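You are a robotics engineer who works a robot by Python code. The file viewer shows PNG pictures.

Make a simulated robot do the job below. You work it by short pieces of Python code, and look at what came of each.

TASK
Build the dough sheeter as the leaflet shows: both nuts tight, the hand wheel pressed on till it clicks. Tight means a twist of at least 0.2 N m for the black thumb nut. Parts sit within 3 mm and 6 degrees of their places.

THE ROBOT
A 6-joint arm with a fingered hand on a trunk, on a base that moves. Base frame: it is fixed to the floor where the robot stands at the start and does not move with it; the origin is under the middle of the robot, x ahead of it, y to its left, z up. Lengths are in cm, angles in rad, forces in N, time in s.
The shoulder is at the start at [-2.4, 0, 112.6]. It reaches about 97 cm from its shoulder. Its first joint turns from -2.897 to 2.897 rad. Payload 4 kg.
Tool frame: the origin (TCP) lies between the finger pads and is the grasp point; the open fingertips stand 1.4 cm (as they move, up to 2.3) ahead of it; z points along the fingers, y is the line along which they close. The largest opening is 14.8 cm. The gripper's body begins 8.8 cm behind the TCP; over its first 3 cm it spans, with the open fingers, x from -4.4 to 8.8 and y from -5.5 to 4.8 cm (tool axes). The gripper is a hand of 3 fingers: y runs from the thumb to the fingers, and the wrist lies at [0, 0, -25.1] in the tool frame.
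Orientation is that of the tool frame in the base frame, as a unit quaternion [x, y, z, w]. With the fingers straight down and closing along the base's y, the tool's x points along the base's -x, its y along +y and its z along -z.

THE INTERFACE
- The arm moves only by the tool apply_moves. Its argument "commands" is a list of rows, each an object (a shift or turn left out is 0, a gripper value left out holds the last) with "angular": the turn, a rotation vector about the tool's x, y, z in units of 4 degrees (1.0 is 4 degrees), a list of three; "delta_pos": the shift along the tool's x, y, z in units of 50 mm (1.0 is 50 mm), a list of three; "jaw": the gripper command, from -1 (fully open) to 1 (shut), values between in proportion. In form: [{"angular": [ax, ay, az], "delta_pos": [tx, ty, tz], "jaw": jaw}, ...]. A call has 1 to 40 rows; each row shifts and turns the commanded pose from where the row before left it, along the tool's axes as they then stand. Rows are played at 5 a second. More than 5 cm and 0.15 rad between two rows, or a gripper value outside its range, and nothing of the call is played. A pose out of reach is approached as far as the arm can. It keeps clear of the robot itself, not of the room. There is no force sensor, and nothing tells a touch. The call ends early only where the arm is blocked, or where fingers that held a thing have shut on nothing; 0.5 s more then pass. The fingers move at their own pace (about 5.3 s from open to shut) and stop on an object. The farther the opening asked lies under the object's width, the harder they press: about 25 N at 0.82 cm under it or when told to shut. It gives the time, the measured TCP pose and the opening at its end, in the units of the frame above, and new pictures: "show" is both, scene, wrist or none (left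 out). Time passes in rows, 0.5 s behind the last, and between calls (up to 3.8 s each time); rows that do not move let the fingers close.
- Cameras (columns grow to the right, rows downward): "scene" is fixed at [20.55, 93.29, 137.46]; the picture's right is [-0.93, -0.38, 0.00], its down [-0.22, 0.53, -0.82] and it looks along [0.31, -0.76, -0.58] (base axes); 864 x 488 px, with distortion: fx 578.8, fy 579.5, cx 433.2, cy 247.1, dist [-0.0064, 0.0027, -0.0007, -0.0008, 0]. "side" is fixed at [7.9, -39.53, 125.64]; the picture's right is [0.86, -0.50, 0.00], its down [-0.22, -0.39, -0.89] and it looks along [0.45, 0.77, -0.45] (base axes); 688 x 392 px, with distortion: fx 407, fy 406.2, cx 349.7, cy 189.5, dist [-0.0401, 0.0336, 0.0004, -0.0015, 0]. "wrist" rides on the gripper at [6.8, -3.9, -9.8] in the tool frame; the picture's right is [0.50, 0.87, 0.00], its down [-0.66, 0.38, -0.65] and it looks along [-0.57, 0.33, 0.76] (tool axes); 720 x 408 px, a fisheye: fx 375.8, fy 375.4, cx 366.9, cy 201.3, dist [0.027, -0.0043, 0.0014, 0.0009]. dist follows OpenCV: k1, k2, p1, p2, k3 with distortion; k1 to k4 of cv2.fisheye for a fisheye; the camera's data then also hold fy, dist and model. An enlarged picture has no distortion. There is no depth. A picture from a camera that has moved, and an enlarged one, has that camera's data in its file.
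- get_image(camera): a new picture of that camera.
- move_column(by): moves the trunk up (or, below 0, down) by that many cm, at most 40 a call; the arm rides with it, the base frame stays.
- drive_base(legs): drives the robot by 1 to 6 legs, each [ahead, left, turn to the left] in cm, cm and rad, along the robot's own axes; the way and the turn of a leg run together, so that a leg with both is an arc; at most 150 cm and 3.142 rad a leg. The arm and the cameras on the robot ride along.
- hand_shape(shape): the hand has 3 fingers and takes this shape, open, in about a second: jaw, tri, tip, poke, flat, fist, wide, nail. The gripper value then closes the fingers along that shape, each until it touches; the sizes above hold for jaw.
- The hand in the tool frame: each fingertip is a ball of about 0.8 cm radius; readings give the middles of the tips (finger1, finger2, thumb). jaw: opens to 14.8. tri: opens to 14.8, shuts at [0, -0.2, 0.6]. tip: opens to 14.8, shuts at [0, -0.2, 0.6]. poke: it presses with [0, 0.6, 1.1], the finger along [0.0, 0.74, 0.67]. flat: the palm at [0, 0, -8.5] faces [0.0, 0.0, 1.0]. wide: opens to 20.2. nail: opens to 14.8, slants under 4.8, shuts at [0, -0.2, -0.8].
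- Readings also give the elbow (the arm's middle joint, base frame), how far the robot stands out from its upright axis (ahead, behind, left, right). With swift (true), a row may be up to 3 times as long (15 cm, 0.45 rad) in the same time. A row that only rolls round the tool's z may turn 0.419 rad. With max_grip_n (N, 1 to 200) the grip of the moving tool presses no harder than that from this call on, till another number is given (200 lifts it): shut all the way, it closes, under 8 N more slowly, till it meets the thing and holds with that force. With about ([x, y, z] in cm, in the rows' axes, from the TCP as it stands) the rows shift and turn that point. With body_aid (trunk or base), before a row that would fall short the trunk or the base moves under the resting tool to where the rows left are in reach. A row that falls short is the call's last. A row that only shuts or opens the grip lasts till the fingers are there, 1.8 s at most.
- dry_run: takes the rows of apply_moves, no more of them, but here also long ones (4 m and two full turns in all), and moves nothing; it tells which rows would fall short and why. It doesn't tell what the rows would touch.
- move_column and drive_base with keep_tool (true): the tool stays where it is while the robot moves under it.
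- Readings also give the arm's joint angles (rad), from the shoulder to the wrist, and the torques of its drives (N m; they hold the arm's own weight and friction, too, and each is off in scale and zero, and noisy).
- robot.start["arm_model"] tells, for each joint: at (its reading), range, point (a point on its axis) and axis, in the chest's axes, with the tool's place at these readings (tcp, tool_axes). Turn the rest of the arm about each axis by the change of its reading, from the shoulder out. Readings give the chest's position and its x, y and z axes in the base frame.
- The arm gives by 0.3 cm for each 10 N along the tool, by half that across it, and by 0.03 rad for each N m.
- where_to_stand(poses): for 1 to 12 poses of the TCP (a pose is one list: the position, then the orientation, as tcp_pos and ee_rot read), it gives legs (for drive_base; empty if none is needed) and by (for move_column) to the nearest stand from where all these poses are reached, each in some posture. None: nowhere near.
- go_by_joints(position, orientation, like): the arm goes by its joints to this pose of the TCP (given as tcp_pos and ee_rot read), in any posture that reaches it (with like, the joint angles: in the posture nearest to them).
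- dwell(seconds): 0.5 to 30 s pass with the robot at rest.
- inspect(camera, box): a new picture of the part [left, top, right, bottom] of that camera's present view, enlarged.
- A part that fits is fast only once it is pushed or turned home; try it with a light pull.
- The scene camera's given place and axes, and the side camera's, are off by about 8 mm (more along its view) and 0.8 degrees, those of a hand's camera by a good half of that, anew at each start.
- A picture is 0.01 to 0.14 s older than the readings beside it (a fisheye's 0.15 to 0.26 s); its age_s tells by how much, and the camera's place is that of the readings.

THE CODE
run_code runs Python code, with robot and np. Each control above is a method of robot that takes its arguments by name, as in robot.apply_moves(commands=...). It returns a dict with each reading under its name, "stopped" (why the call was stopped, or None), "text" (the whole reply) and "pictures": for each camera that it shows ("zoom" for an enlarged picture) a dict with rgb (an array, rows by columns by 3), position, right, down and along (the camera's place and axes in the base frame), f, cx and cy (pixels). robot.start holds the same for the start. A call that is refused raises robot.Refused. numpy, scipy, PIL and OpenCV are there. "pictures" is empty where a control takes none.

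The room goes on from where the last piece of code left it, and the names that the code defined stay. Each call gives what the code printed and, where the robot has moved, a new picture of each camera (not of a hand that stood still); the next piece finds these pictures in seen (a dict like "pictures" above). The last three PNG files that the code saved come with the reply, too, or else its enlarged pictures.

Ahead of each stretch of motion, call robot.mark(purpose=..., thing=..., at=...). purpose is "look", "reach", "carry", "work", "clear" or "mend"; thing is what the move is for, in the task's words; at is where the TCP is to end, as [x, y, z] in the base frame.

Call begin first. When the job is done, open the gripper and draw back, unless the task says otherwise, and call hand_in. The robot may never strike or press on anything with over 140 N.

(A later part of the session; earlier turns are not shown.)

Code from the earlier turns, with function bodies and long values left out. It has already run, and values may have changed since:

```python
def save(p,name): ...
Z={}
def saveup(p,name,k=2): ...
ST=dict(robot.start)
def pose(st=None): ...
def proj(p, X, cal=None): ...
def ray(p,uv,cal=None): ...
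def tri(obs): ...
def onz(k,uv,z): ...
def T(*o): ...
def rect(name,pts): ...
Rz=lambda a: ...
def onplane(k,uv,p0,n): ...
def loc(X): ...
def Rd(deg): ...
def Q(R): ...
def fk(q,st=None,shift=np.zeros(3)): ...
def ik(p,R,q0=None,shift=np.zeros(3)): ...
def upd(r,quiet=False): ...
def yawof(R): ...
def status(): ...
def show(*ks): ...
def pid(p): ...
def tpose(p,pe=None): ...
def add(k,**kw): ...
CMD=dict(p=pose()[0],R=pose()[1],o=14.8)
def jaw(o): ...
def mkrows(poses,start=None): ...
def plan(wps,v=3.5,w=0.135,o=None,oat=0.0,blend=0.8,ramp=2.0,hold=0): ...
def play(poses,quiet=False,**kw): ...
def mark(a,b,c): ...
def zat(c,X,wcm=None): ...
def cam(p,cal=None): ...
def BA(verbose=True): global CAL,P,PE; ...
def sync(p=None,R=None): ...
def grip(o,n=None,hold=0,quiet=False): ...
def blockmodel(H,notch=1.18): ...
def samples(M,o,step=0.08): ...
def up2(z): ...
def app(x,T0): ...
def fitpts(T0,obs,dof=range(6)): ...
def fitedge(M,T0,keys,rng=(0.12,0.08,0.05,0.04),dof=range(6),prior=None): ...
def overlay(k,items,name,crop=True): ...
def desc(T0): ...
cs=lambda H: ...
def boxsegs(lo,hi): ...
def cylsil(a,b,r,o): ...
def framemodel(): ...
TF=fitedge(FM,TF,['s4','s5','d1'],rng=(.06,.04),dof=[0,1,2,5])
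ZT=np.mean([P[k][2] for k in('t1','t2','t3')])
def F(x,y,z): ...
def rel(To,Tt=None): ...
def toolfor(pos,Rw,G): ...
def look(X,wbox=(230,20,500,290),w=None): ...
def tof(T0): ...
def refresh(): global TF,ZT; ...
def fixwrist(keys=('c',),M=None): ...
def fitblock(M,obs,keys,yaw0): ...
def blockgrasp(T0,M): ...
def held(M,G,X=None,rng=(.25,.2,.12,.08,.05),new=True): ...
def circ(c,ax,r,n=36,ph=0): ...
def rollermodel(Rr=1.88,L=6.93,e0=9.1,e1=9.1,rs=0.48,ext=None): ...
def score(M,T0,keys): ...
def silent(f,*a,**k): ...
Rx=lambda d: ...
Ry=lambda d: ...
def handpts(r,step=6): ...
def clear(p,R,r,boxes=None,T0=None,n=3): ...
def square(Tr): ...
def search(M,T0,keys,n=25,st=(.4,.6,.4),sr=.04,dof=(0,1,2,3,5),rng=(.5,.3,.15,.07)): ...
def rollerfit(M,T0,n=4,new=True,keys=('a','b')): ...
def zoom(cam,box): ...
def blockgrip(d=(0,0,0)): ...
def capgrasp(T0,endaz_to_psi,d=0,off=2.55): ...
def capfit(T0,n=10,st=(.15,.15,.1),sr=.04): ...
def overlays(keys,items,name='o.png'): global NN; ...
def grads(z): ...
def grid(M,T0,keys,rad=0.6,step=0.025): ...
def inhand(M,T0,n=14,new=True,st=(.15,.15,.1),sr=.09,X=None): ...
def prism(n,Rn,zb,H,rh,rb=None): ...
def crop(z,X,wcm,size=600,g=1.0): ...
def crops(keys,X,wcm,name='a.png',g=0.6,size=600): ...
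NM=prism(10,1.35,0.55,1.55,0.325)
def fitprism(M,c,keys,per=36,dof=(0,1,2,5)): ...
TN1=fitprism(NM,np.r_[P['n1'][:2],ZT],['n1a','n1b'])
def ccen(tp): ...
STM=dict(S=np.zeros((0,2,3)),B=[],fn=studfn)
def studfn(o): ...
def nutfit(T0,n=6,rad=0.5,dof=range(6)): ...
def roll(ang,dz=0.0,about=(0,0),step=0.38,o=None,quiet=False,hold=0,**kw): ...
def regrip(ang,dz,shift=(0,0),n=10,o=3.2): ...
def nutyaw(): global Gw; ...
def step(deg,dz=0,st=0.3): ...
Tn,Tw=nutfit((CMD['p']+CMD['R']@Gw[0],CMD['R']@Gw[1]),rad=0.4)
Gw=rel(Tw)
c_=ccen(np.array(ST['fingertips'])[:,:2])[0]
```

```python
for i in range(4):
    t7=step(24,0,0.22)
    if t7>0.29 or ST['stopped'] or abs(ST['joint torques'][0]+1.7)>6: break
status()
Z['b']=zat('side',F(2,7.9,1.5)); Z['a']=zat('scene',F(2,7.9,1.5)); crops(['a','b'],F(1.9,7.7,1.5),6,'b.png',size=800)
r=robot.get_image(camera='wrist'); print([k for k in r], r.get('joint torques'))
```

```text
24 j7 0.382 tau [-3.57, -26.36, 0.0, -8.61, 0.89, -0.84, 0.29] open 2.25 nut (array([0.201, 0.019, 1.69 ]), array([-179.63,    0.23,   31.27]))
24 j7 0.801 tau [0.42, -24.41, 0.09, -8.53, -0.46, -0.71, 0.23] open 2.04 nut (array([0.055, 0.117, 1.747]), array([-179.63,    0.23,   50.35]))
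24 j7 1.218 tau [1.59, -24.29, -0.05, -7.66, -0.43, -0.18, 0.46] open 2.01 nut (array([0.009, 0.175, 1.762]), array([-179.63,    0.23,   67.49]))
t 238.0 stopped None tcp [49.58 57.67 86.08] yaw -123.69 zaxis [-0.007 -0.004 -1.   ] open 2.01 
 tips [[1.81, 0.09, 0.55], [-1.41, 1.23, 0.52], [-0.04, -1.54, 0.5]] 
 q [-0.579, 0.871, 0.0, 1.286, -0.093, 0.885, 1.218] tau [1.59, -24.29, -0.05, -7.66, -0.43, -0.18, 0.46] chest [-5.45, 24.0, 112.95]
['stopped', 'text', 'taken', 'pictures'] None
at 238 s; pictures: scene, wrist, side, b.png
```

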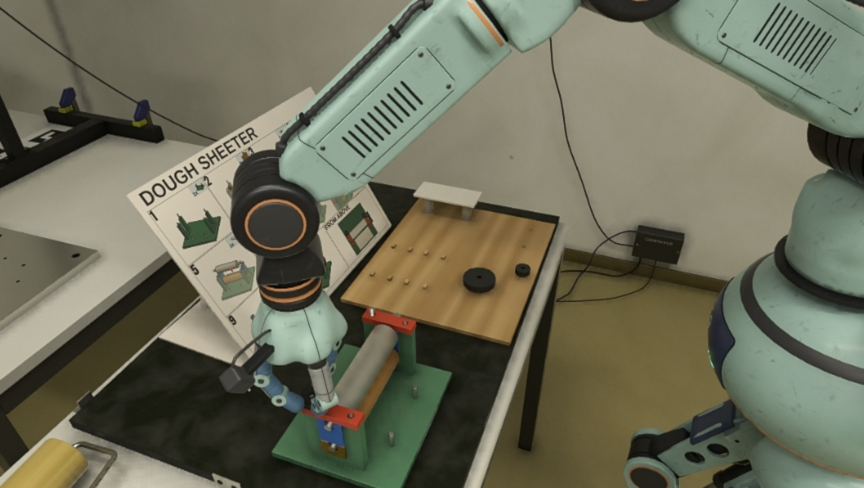

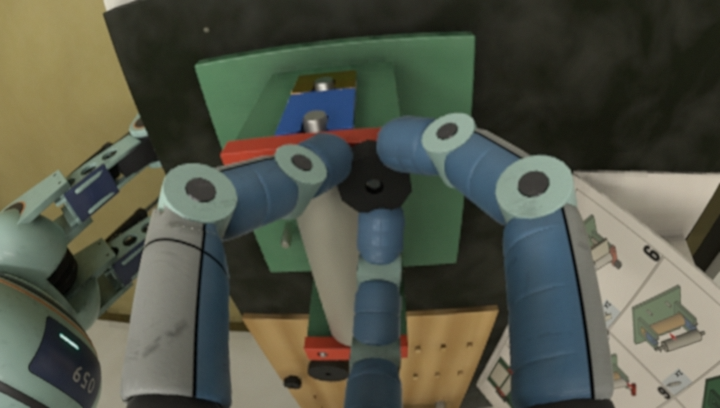

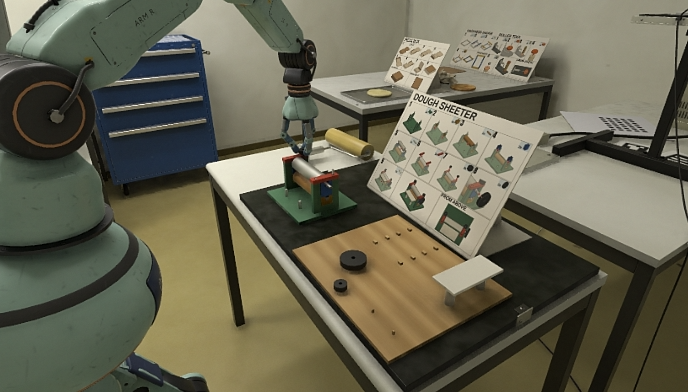

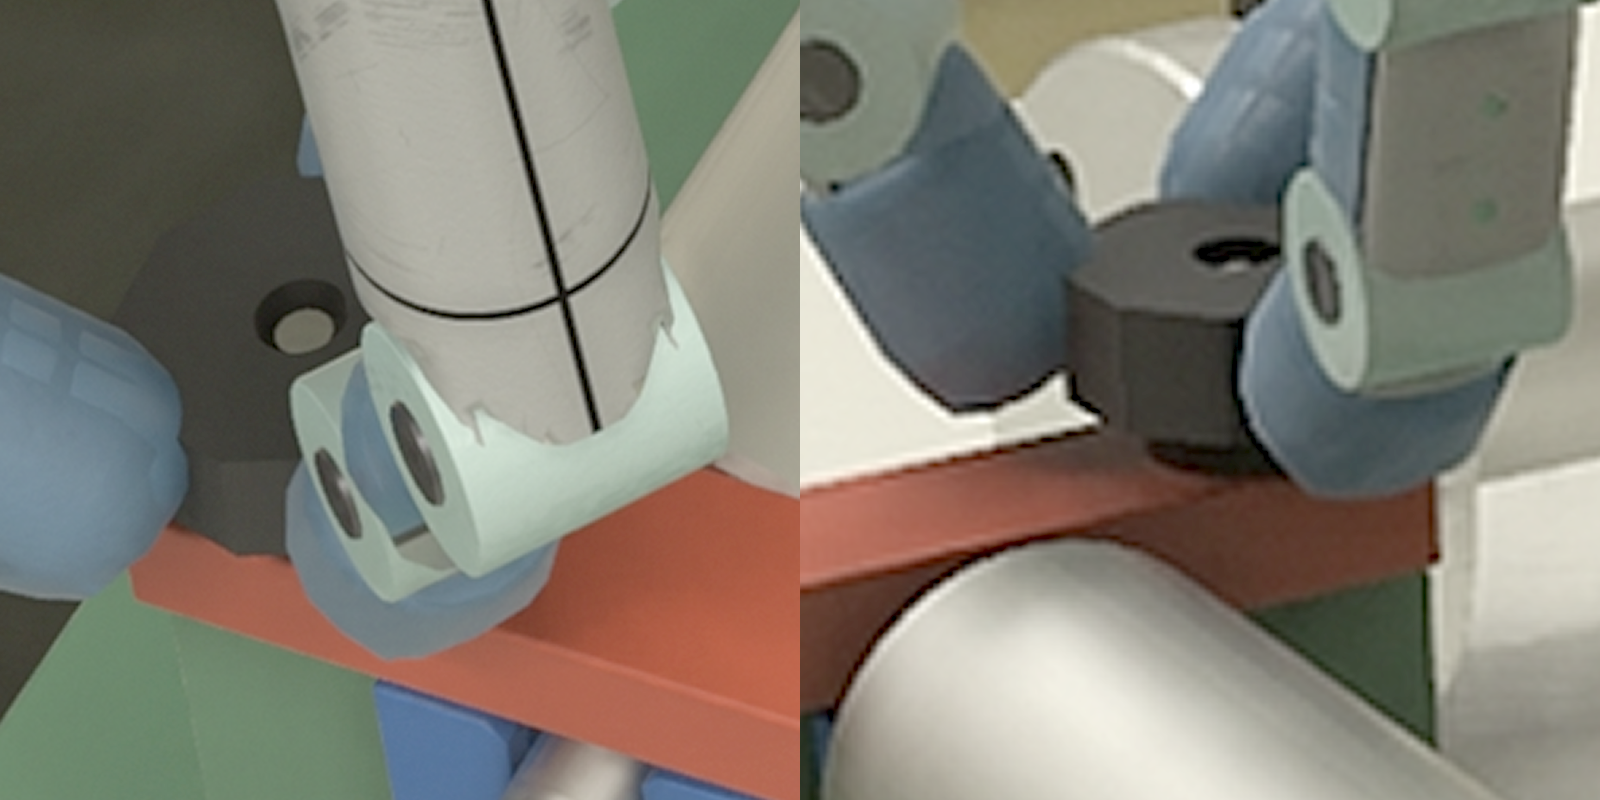

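```python
p0=CMD['p'].copy(); Rc=CMD['R'].copy()
gN=np.r_[TN1[0][:2],ZT+1.68]; RN=Rd(22.8)
ps=plan([(p0+[0,0,1.2],None,1.0),(p0+[0,0,3.2],None,1.8),((43,36,89),Rd(-45)),(gN+[0.2,0.8,6],RN),(gN+[0,0,1.2],RN,1.6)],w=0.145,o=3.7,oat=0.25,ramp=1.5,hold=2)
print(len(ps),robot.dry_run(commands=mkrows(ps))['text'][:300])
mark('clear','black thumb nut',p0+[0,0,3.2])
grip(3.4,quiet=False)
mark('reach','black thumb nut',gN)
play(ps)
look(TN1[0]+[0,0,1],wbox=(280,70,460,250))
Tw=silent(search,NM,TN1,['c'],n=8,st=(.15,.15,.1),sr=.02,dof=(0,1,2,5),rng=(.3,.2,.12,.07,.05))
print(desc(Tw),desc(TN1)); Gw=rel(Tw); print('in hand',Gw[0]); overlays(['a','b','c'],[(NM,Tw)],'a.png')
Z['d']=zat('scene',F(1,8,1)); Z['e']=zat('side',F(1,8,1))
TNL=fitprism(NM,F(2.4,7.97,0.93),['d','e']); print('far nut',desc(tof(TNL))); crops(['d','e'],F(0.5,8,1),9,'b.png',size=800,g=0.8)
```

```text
27 every row is in reach
fingertips at the last pose, as now bent (base frame): [[34.9, 12.5, 77.0], [37.3, 14.8, 77.0], [37.2, 11.6, 77.0]]
t 239.8 stopped None tcp [49.75 57.55 85.89] yaw -124.31 zaxis [-0.005 -0.003 -1.   ] open 3.42 
 tips [[2.17, 1.13, 0.56], [-2.2, 1.33, 0.64], [-0.03, -2.49, 0.59]] 
 q [-0.576, 0.871, 0.0, 1.288, -0.091, 0.88, 1.225] tau [-1.89, -23.62, -0.08, -6.54, 0.04, -0.03, -0.09] chest [-5.42, 23.96, 112.95]
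t 245.4 stopped None tcp [36.33 13.12 77.55] yaw 22.84 zaxis [-0.005 -0.005 -1.   ] open 3.7 
 tips [[2.29, 1.32, 0.61], [-2.31, 1.33, 0.58], [0.02, -2.64, 0.64]] 
 q [0.262, 0.684, 0.0, 2.126, 0.138, 0.209, -2.367] tau [0.14, -17.46, 0.04, -3.28, -0.04, 0.1, -0.04] chest [-5.42, 23.96, 112.95]
 rows 27 err [-0.28  -0.08   0.101] [-0.293  0.292  0.045]
(array([36.789, 13.235, 74.519]), array([ 0.  ,  0.  , 22.19])) (array([36.61 , 13.2  , 74.558]), array([ 0.  ,  0.  , 22.82]))
in hand [-0.179 -0.037  2.93 ]
score 1.5291967
far nut (array([2.408, 7.971, 0.954]), array([ 0.  ,  0.  , 23.42]))
at 245 s; pictures: scene, wrist, side, a.png, b.png
```

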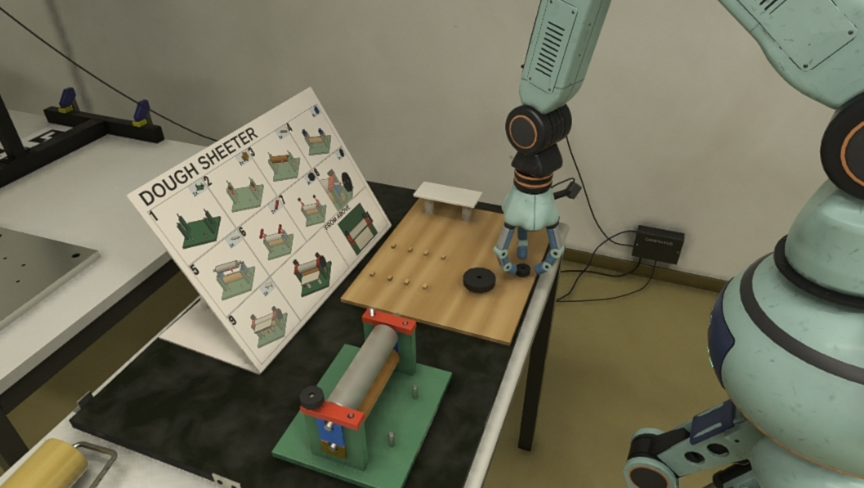

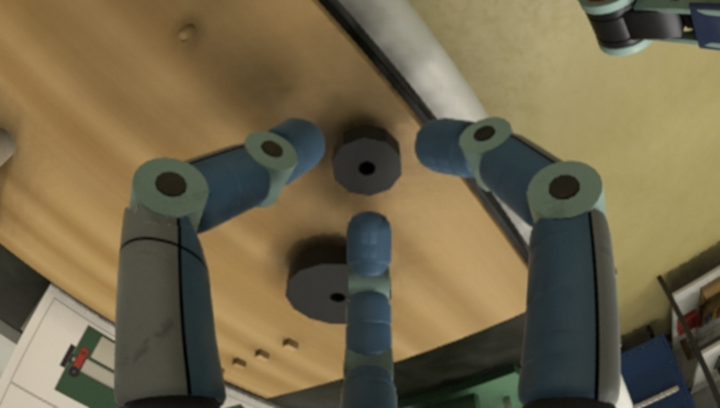

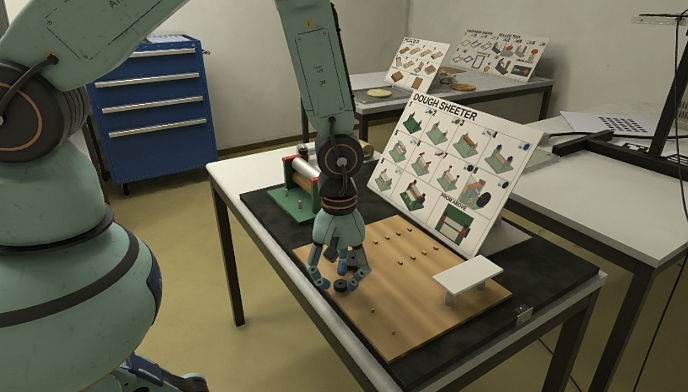

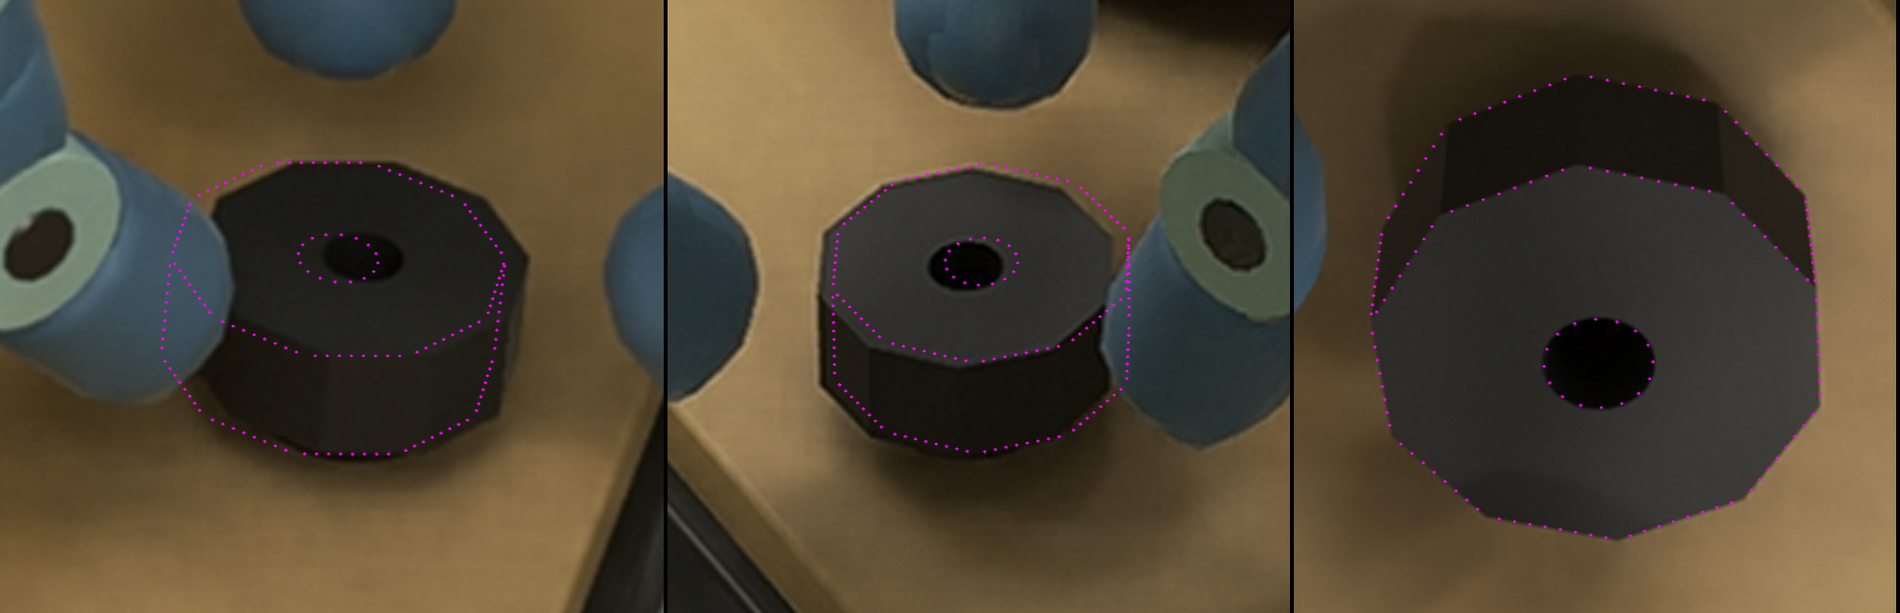

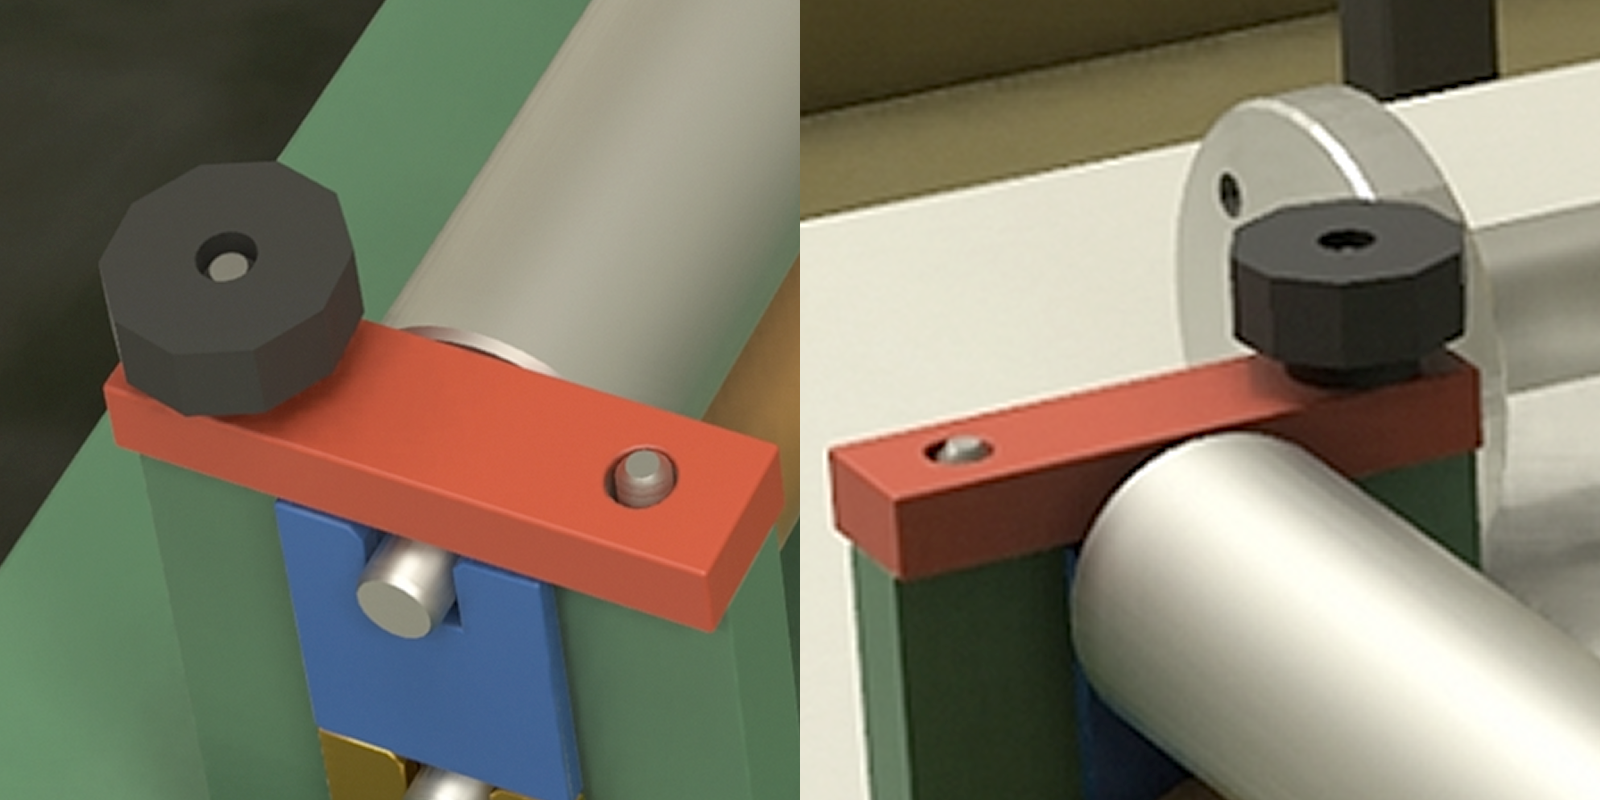

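```python
Z['d']=zat('scene',F(2.39,-8,1.8)); Z['e']=zat('side',F(2.39,-8,1.8))
TSR=fitedge(STM,(F(2.395,-8.0,0),TF[1]),['d','e'],rng=(.08,.05,.03),dof=(0,1)); print('near stud',desc(tof(TSR)))
SR=tof(TSR)[0][:2]
gN2=CMD['p']+CMD['R']@np.array([-0.18,-0.08,1.23])
play(plan([(gN2,None)],v=0.7,ramp=1),quiet=True)
grip(0,10,hold=1)
Gw=rel((TN1[0]+[0.18,0.04,0.05],TN1[1])); print(nutyaw())
Rt=Rd(40); pt=F(*SR,2.7)-Rt@Gw[0]+[0.15,0.08,0.1]
mark('carry','black thumb nut',pt+[0,0,-1.5])
p0=CMD['p'].copy()
play(plan([(p0+[0,0,1.5],None,1.0),(p0+[1,2,7],None),(pt+[-3,-7,1.5],Rt),(pt+[0,-0.5,1.2],Rt,2.5),(pt,Rt,1.0)],hold=2))
Tn,Tw=nutfit((CMD['p']+CMD['R']@Gw[0],CMD['R']@Gw[1]))
```

```text
edge n [18, 8] med 1.1
near stud (array([ 2.357, -7.896,  0.   ]), array([0., 0., 0.]))
t 247.7 stopped None tcp [36.52 13.12 76.27] yaw 22.84 zaxis [-0.005 -0.005 -1.   ] open 2.11 
 tips [[1.56, 0.82, 0.59], [-1.62, 0.96, 0.54], [-0.07, -1.68, 0.57]] 
 q [0.258, 0.717, 0.0, 2.112, 0.15, 0.19, -2.375] tau [0.5, -18.22, 0.0, -3.04, 0.04, 0.05, -0.07] chest [-5.42, 23.96, 112.95]
(array([-0.053,  0.234,  1.638]), array([180.  ,   0.  , 143.93]))
t 251.4 stopped None tcp [50.63 41.67 87.58] yaw 39.88 zaxis [-0.001 -0.003 -1.   ] open 2.17 
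 tips [[1.54, 0.99, 0.58], [-1.62, 0.96, 0.54], [-0.07, -1.68, 0.57]] 
 q [-0.328, 0.688, 0.0, 1.588, -0.063, 0.744, -1.897] tau [-1.37, -21.82, 0.25, -6.38, 0.01, 0.05, -0.04] chest [-5.42, 23.96, 112.95]
 rows 18 err [-0.072  0.066 -0.116] [-0.147  0.068 -0.122]
wrist frame (array([ 2.52 , -7.818,  2.825]), array([ 1.15,  0.22, 71.88])) hand (array([-0.063,  0.232,  1.612]), array([-178.85,   -0.22,  145.5 ]))
fixed frame (array([ 2.381, -7.767,  2.657]), array([ 1.65,  0.53, 72.1 ])) hand (array([0.017, 0.357, 1.78 ]), array([-178.35,   -0.53,  145.28]))
at 251 s; pictures: scene, wrist, side, a.png, b.png
```

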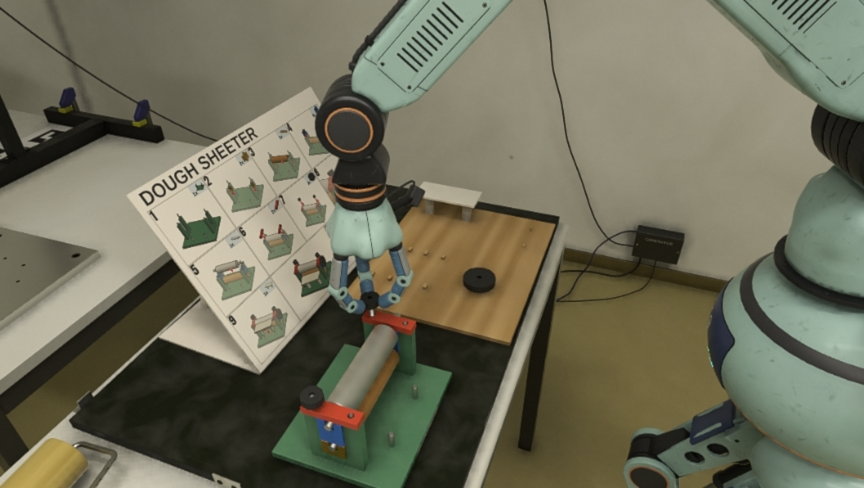

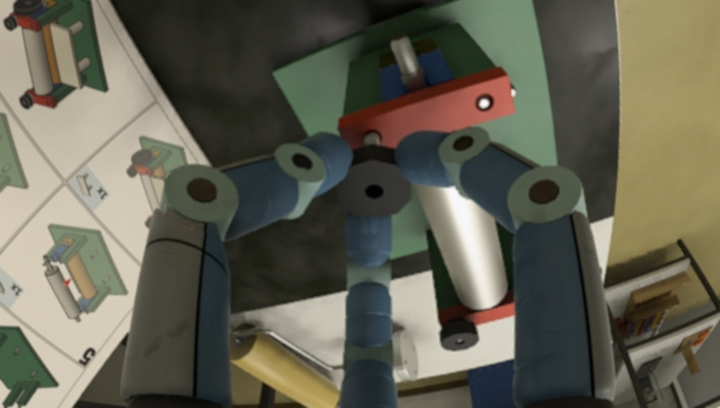

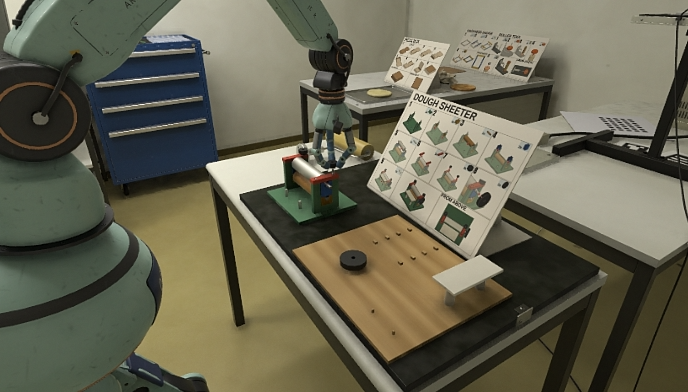

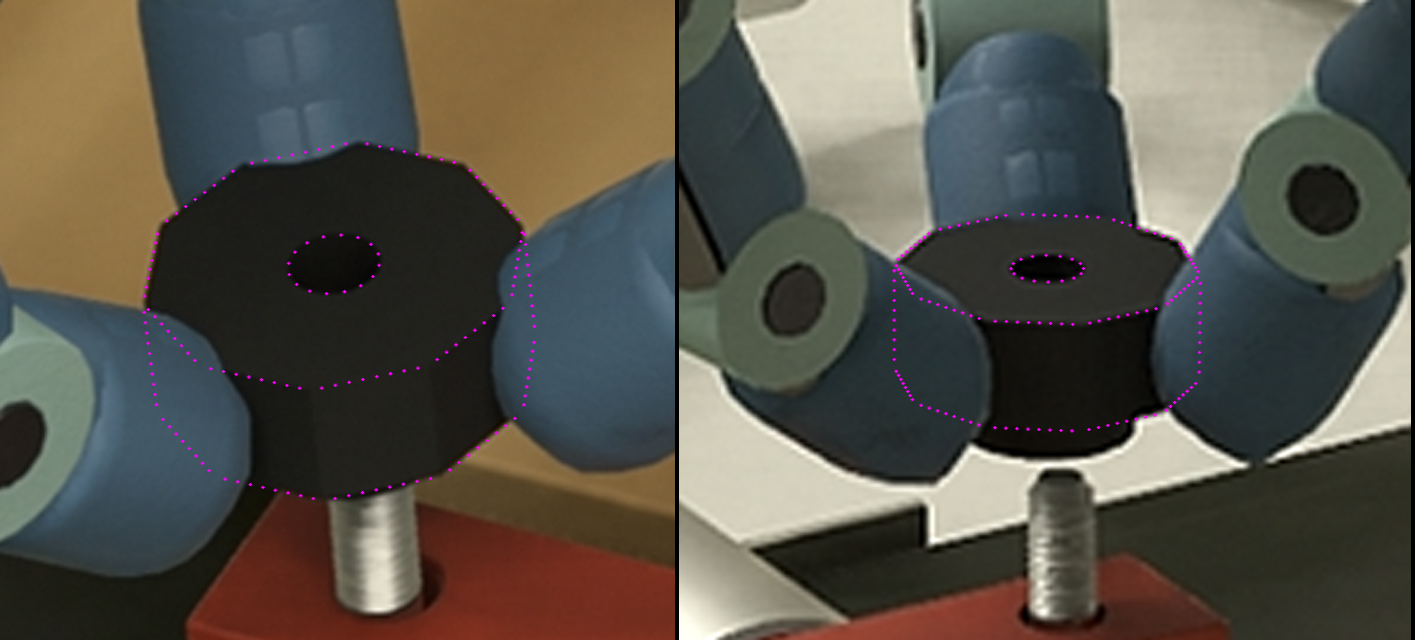

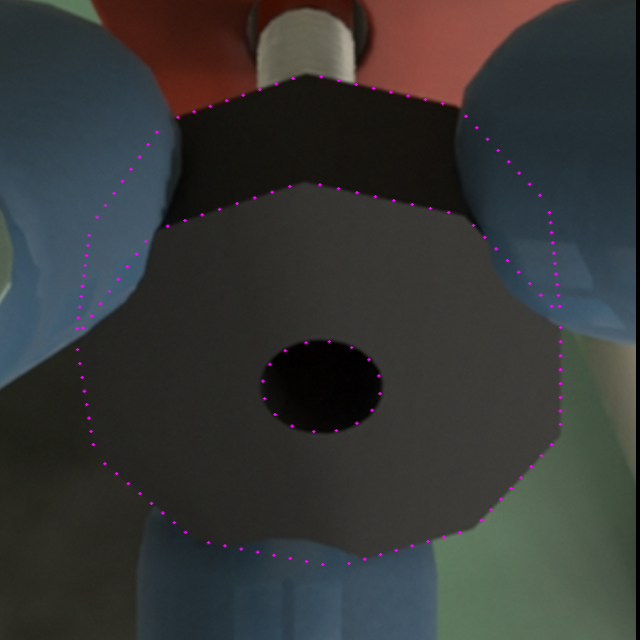

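```python
ST2=dict(S=np.zeros((0,2,3)),B=[],fn=lambda o:cylsil((0,0,1.1),(0,0,1.85),0.295,o))
TSR=fitedge(ST2,(F(2.395,-8.0,0),TF[1]),['a','b'],rng=(.08,.05,.03),dof=(0,1)); print('near stud',desc(tof(TSR))); overlays(['a','b'],[(ST2,TSR)],'a.png')
t=fitedge(ST2,(F(2.53,-8.05,0.17),TF[1]),['c'],rng=(.15,.05,.03),dof=(0,)); print(desc(tof(t)))
```

```text
edge n [18, 18] med 0.53
near stud (array([ 2.4  , -7.978,  0.   ]), array([0., 0., 0.]))
 edge n [13] med 0.89
(array([ 2.527, -8.05 ,  0.17 ]), array([0., 0., 0.]))
at 251 s; pictures: a.png
```

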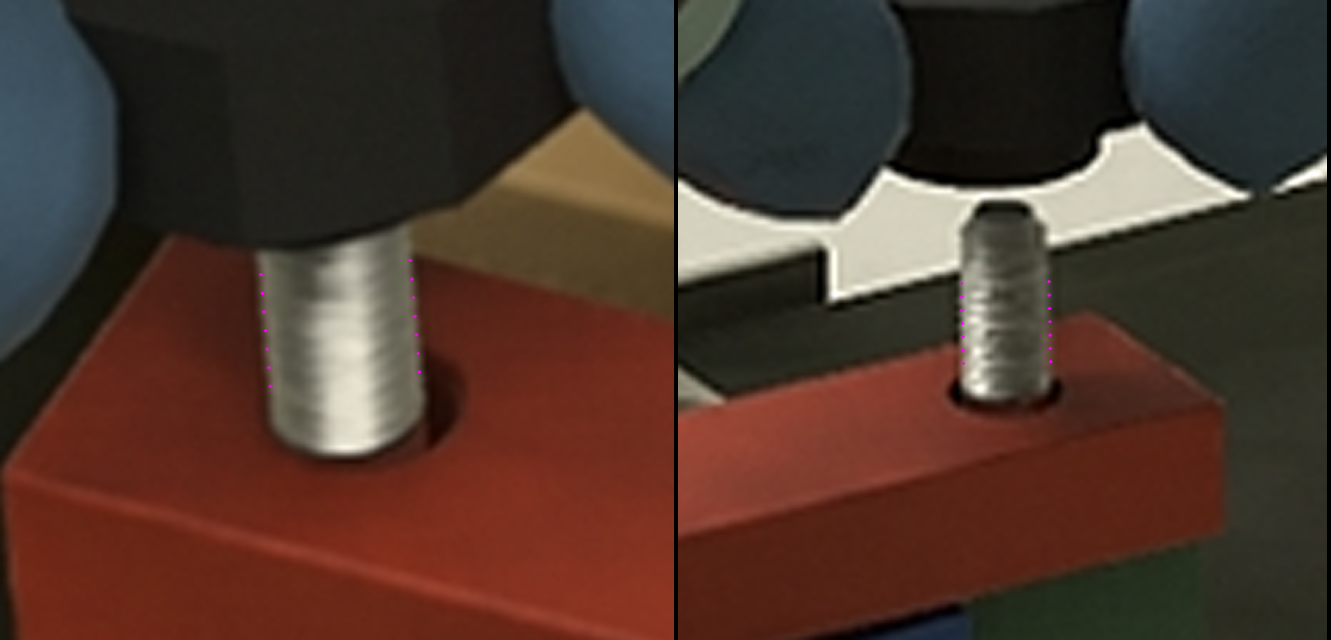

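```python
SR=np.array([2.40,-7.985]); Gw=rel(Tw)
p=CMD['p']+TF[1]@np.array([0.02,-0.23,0])
play([(p+[0,0,-0.1],CMD['R'],None),(p+[0,0,-0.22],CMD['R'],None)]+[(p+[0,0,-d],CMD['R'],None) for d in (0.42,0.65,0.9,1.15,1.35,1.47,1.47)])
Tn,Tw=nutfit((CMD['p']+CMD['R']@Gw[0],CMD['R']@Gw[1]))
```

```text
t 253.4 stopped None tcp [50.73 41.45 86.19] yaw 39.88 zaxis [-0.001 -0.003 -1.   ] open 2.19 
 tips [[1.54, 0.99, 0.58], [-1.62, 0.96, 0.54], [0.09, -1.53, 0.52]] 
 q [-0.321, 0.712, 0.0, 1.592, -0.065, 0.716, -1.902] tau [-0.67, -21.14, 0.38, -5.44, -0.09, 0.25, -0.07] chest [-5.42, 23.97, 112.95]
 rows 9 err [-0.002  0.075 -0.036] [-0.147  0.068 -0.122]
wrist frame (array([ 2.513, -8.007,  1.359]), array([ 0.  , -0.06, 72.  ])) hand (array([-0.066,  0.282,  1.609]), array([-180.  ,    0.06,  145.38]))
fixed frame (array([ 2.391, -7.977,  1.232]), array([ 0.29,  0.03, 71.69])) hand (array([0.012, 0.38 , 1.736]), array([-179.71,   -0.03,  145.69]))
at 253 s; pictures: scene, wrist, side, a.png, b.png
```

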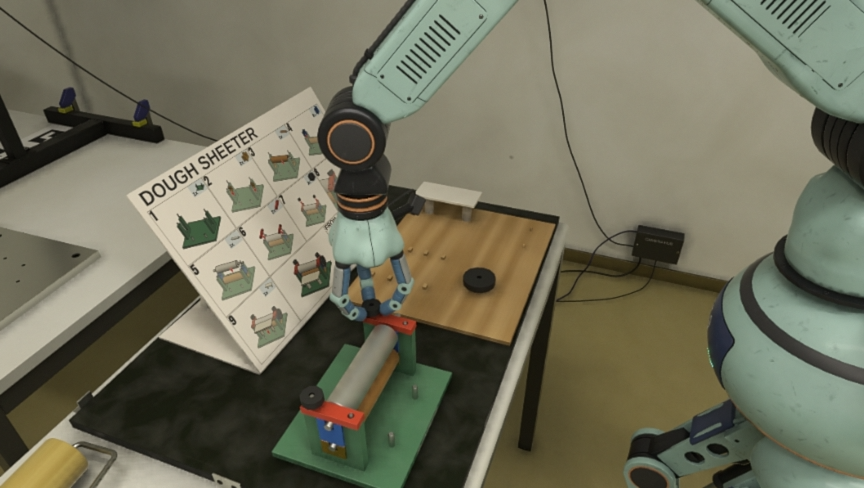

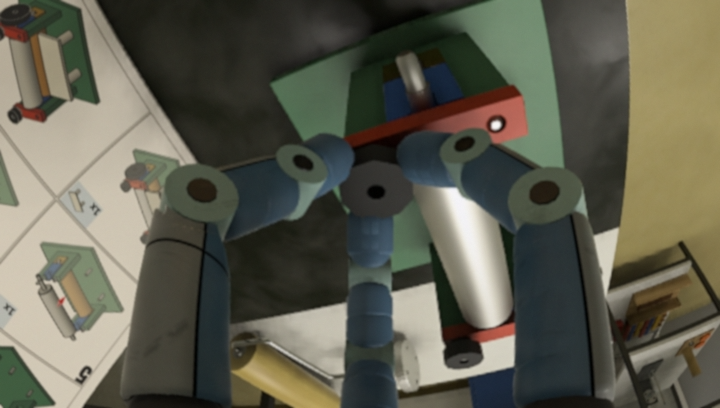

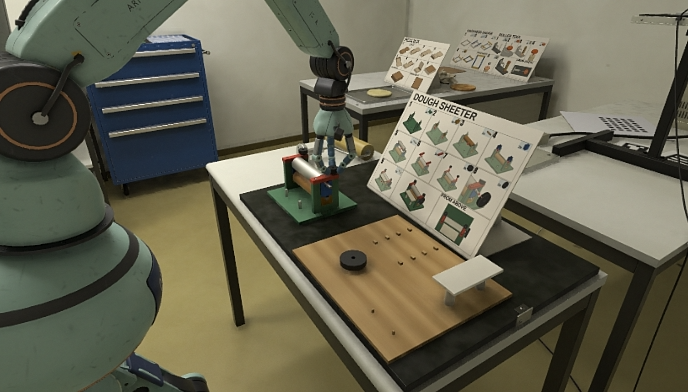

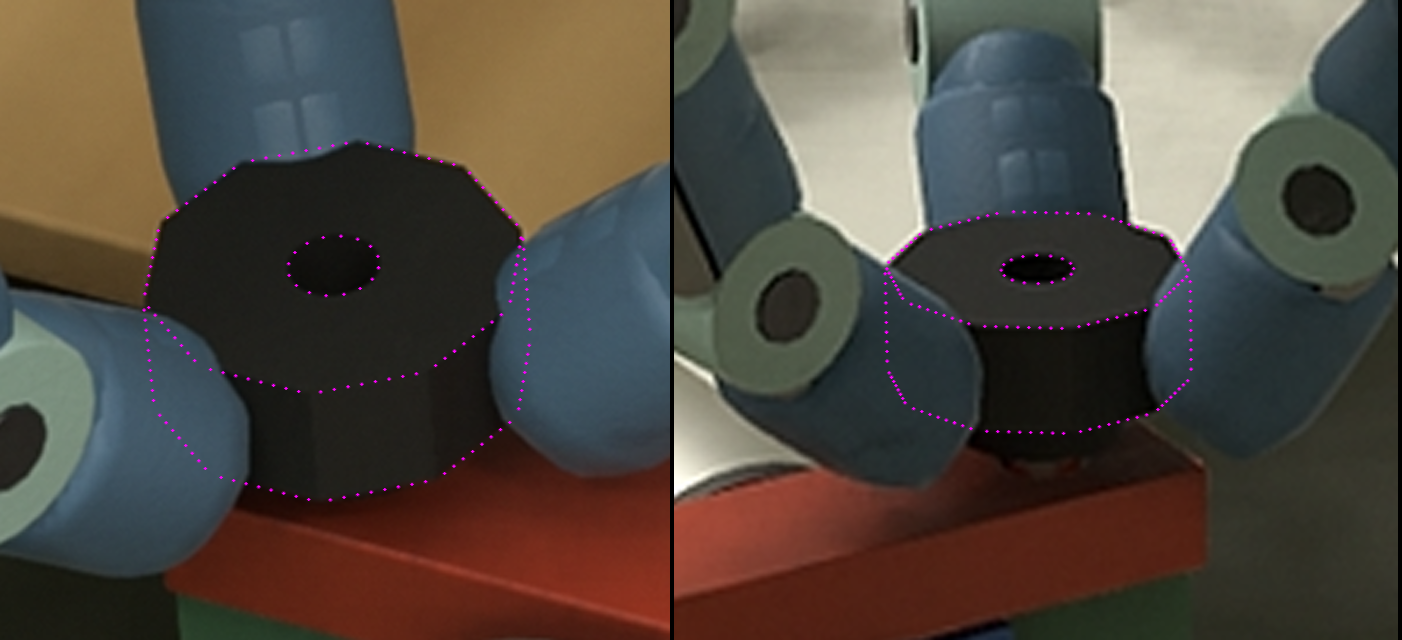

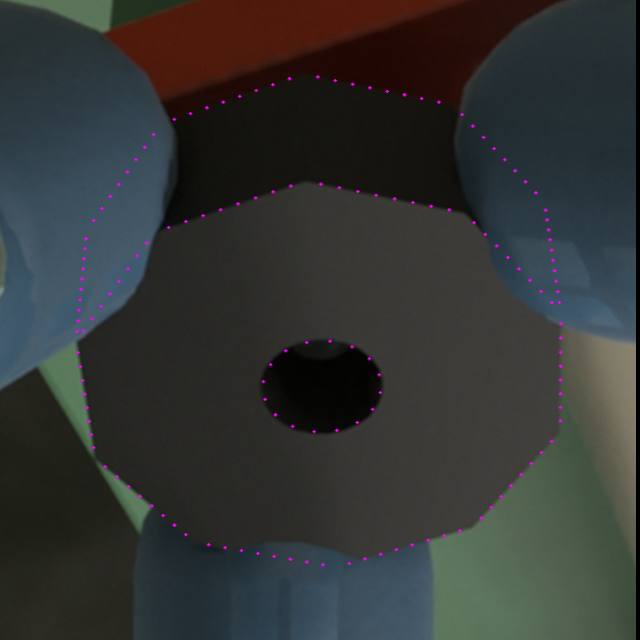

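```python
mark('work','black thumb nut',CMD['p']+[0,0,-0.3])
Gw=rel(Tw); ab=(-0.05,0.22)
def ok(): return not ST['stopped'] and abs(ST['joint torques'][0]+1.0)<5 and ST['joint torques'][-1]<0.1
def nuth():
    Z['a']=zat('scene',F(*SR,1.6)); Z['b']=zat('side',F(*SR,1.6)); best=[]
    for h in (0.95,1.05,1.15,1.25):
        t=silent(fitedge,NM,(F(2.393,-7.978,h),Rz(np.radians(desc((0,CMD['R']@Gw[1]))[1][2]))),['a','b'],rng=(.08,.05,.04),dof=(2,5)); best.append((score(NM,t,['a','b']),t))
    return round(float(tof(max(best,key=lambda a:a[0])[1])[0][2]),3)
step(272,0.11,0.38); print('h',nuth())
for k in range(2):
    if not ok(): break
    regrip(np.radians(324),-0.12 if k==0 else float(np.clip(Gw[0][2]-1.63,-.1,.05)),np.array(ab)*0.85,n=10,o=3.3)
    c_=ccen(np.array(ST['fingertips'])[:,:2])[0]; print('regrip',c_,ST['joint torques'],nutyaw(),'h',nuth())
    ab=tuple((c_+Gw[0][:2])/2)
    if Gw[0][2]<1.5: break
    step(324,0.09,0.38); print('h',nuth())
status(); crops(['a','b'],F(*SR,1.5),6,'b.png',size=800)
```

```text
272 j7 2.843 tau [0.84, -21.39, 0.05, -6.62, -0.54, 0.14, 0.01] open 2.19 nut (array([-0.158,  0.172,  1.628]), array([-180.  ,    0.06,  111.06]))
h 1.163
regrip [-0.141  0.028] [-0.15, -21.12, -0.12, -5.54, -0.03, 0.24, -0.04] (array([-0.14 ,  0.104,  1.707]), array([-180.  ,    0.06,  110.57])) h 1.173
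324 j7 2.855 tau [-1.2, -20.78, 0.13, -4.0, 0.11, 0.69, -0.1] open 2.16 nut (array([-0.162,  0.124,  1.649]), array([-180.  ,    0.06,  106.08]))
h 1.075
regrip [0.075 0.193] [-1.07, -21.12, 0.16, -5.26, -0.1, 0.49, -0.03] (array([0.057, 0.121, 1.489]), array([-180.  ,    0.06,  106.14])) h 1.075
t 271.4 stopped None tcp [50.77 41.61 85.81] yaw 91.95 zaxis [-0.003 -0.003 -1.   ] open 2.05 
 tips [[1.72, 1.05, 0.6], [-1.64, 0.9, 0.55], [-0.01, -1.66, 0.57]] 
 q [-0.328, 0.719, 0.0, 1.585, -0.068, 0.716, -2.801] tau [-1.07, -21.12, 0.16, -5.26, -0.1, 0.49, -0.03] chest [-5.4, 23.97, 112.95]
at 271 s; pictures: scene, wrist, side, b.png
```

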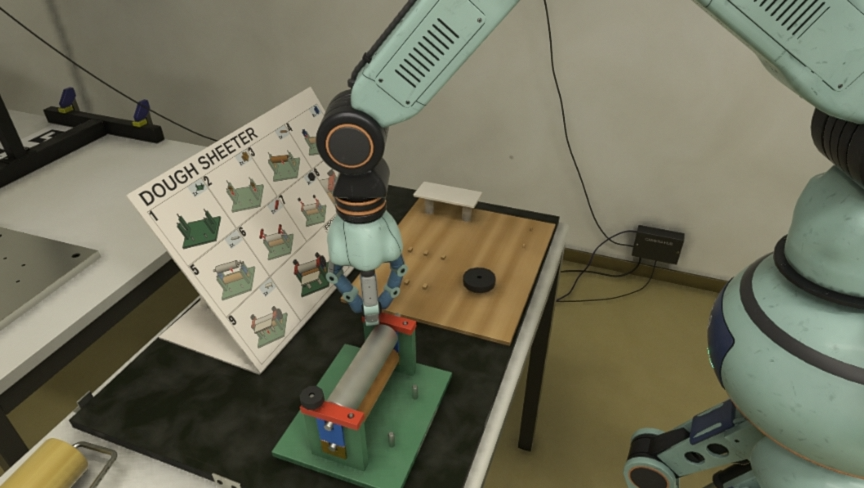

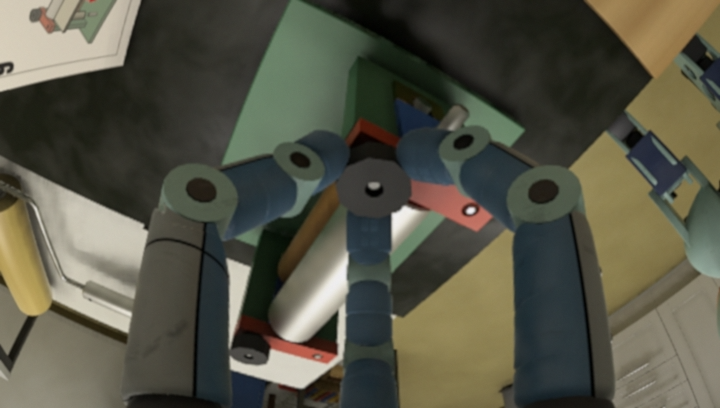

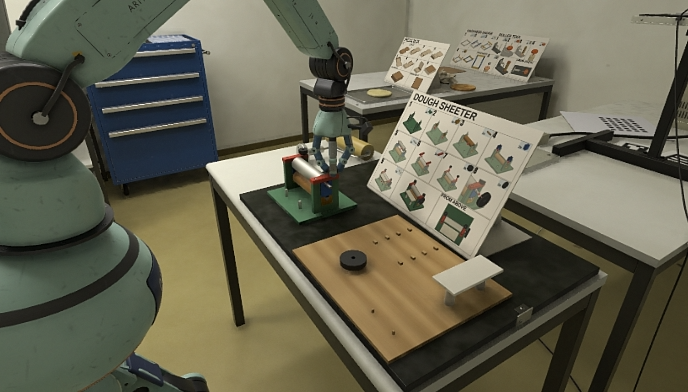

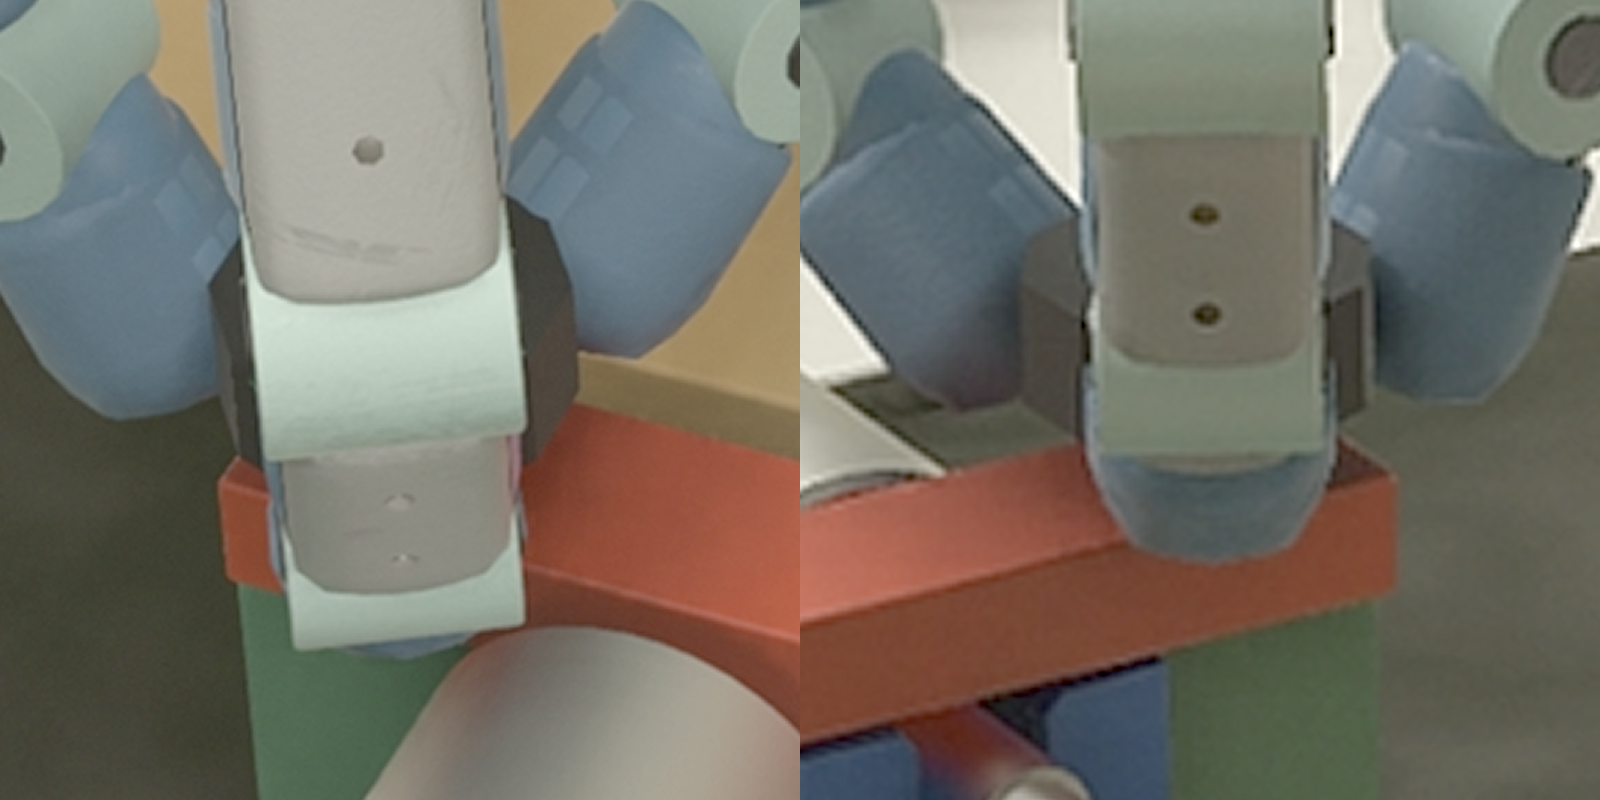

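```python
step(324,0.0,0.38); print('h',nuth())
if ok():
    regrip(np.radians(324),-0.12,np.array(ab)*0.6,n=16,o=3.3)
    c_=ccen(np.array(ST['fingertips'])[:,:2])[0]; print('regrip',c_,ST['joint torques'],nutyaw(),'h',nuth())
    ab=tuple((c_+Gw[0][:2])/2)
```

```text
324 j7 2.85 tau [-1.35, -21.77, 0.16, -5.24, 0.05, 0.24, -0.06] open 1.95 nut (array([0.123, 0.138, 1.51 ]), array([-180.  ,    0.06,   68.02]))
h 0.986
regrip [-0.099 -0.019] [0.81, -22.08, -0.07, -5.91, -0.25, 0.03, -0.03] (array([ 0.436, -0.097,  1.264]), array([-180.  ,    0.06,   70.83])) h 0.983
at 281 s; pictures: scene, wrist, side, 551_zoom.png, 552_zoom.png, 553_zoom.png
```

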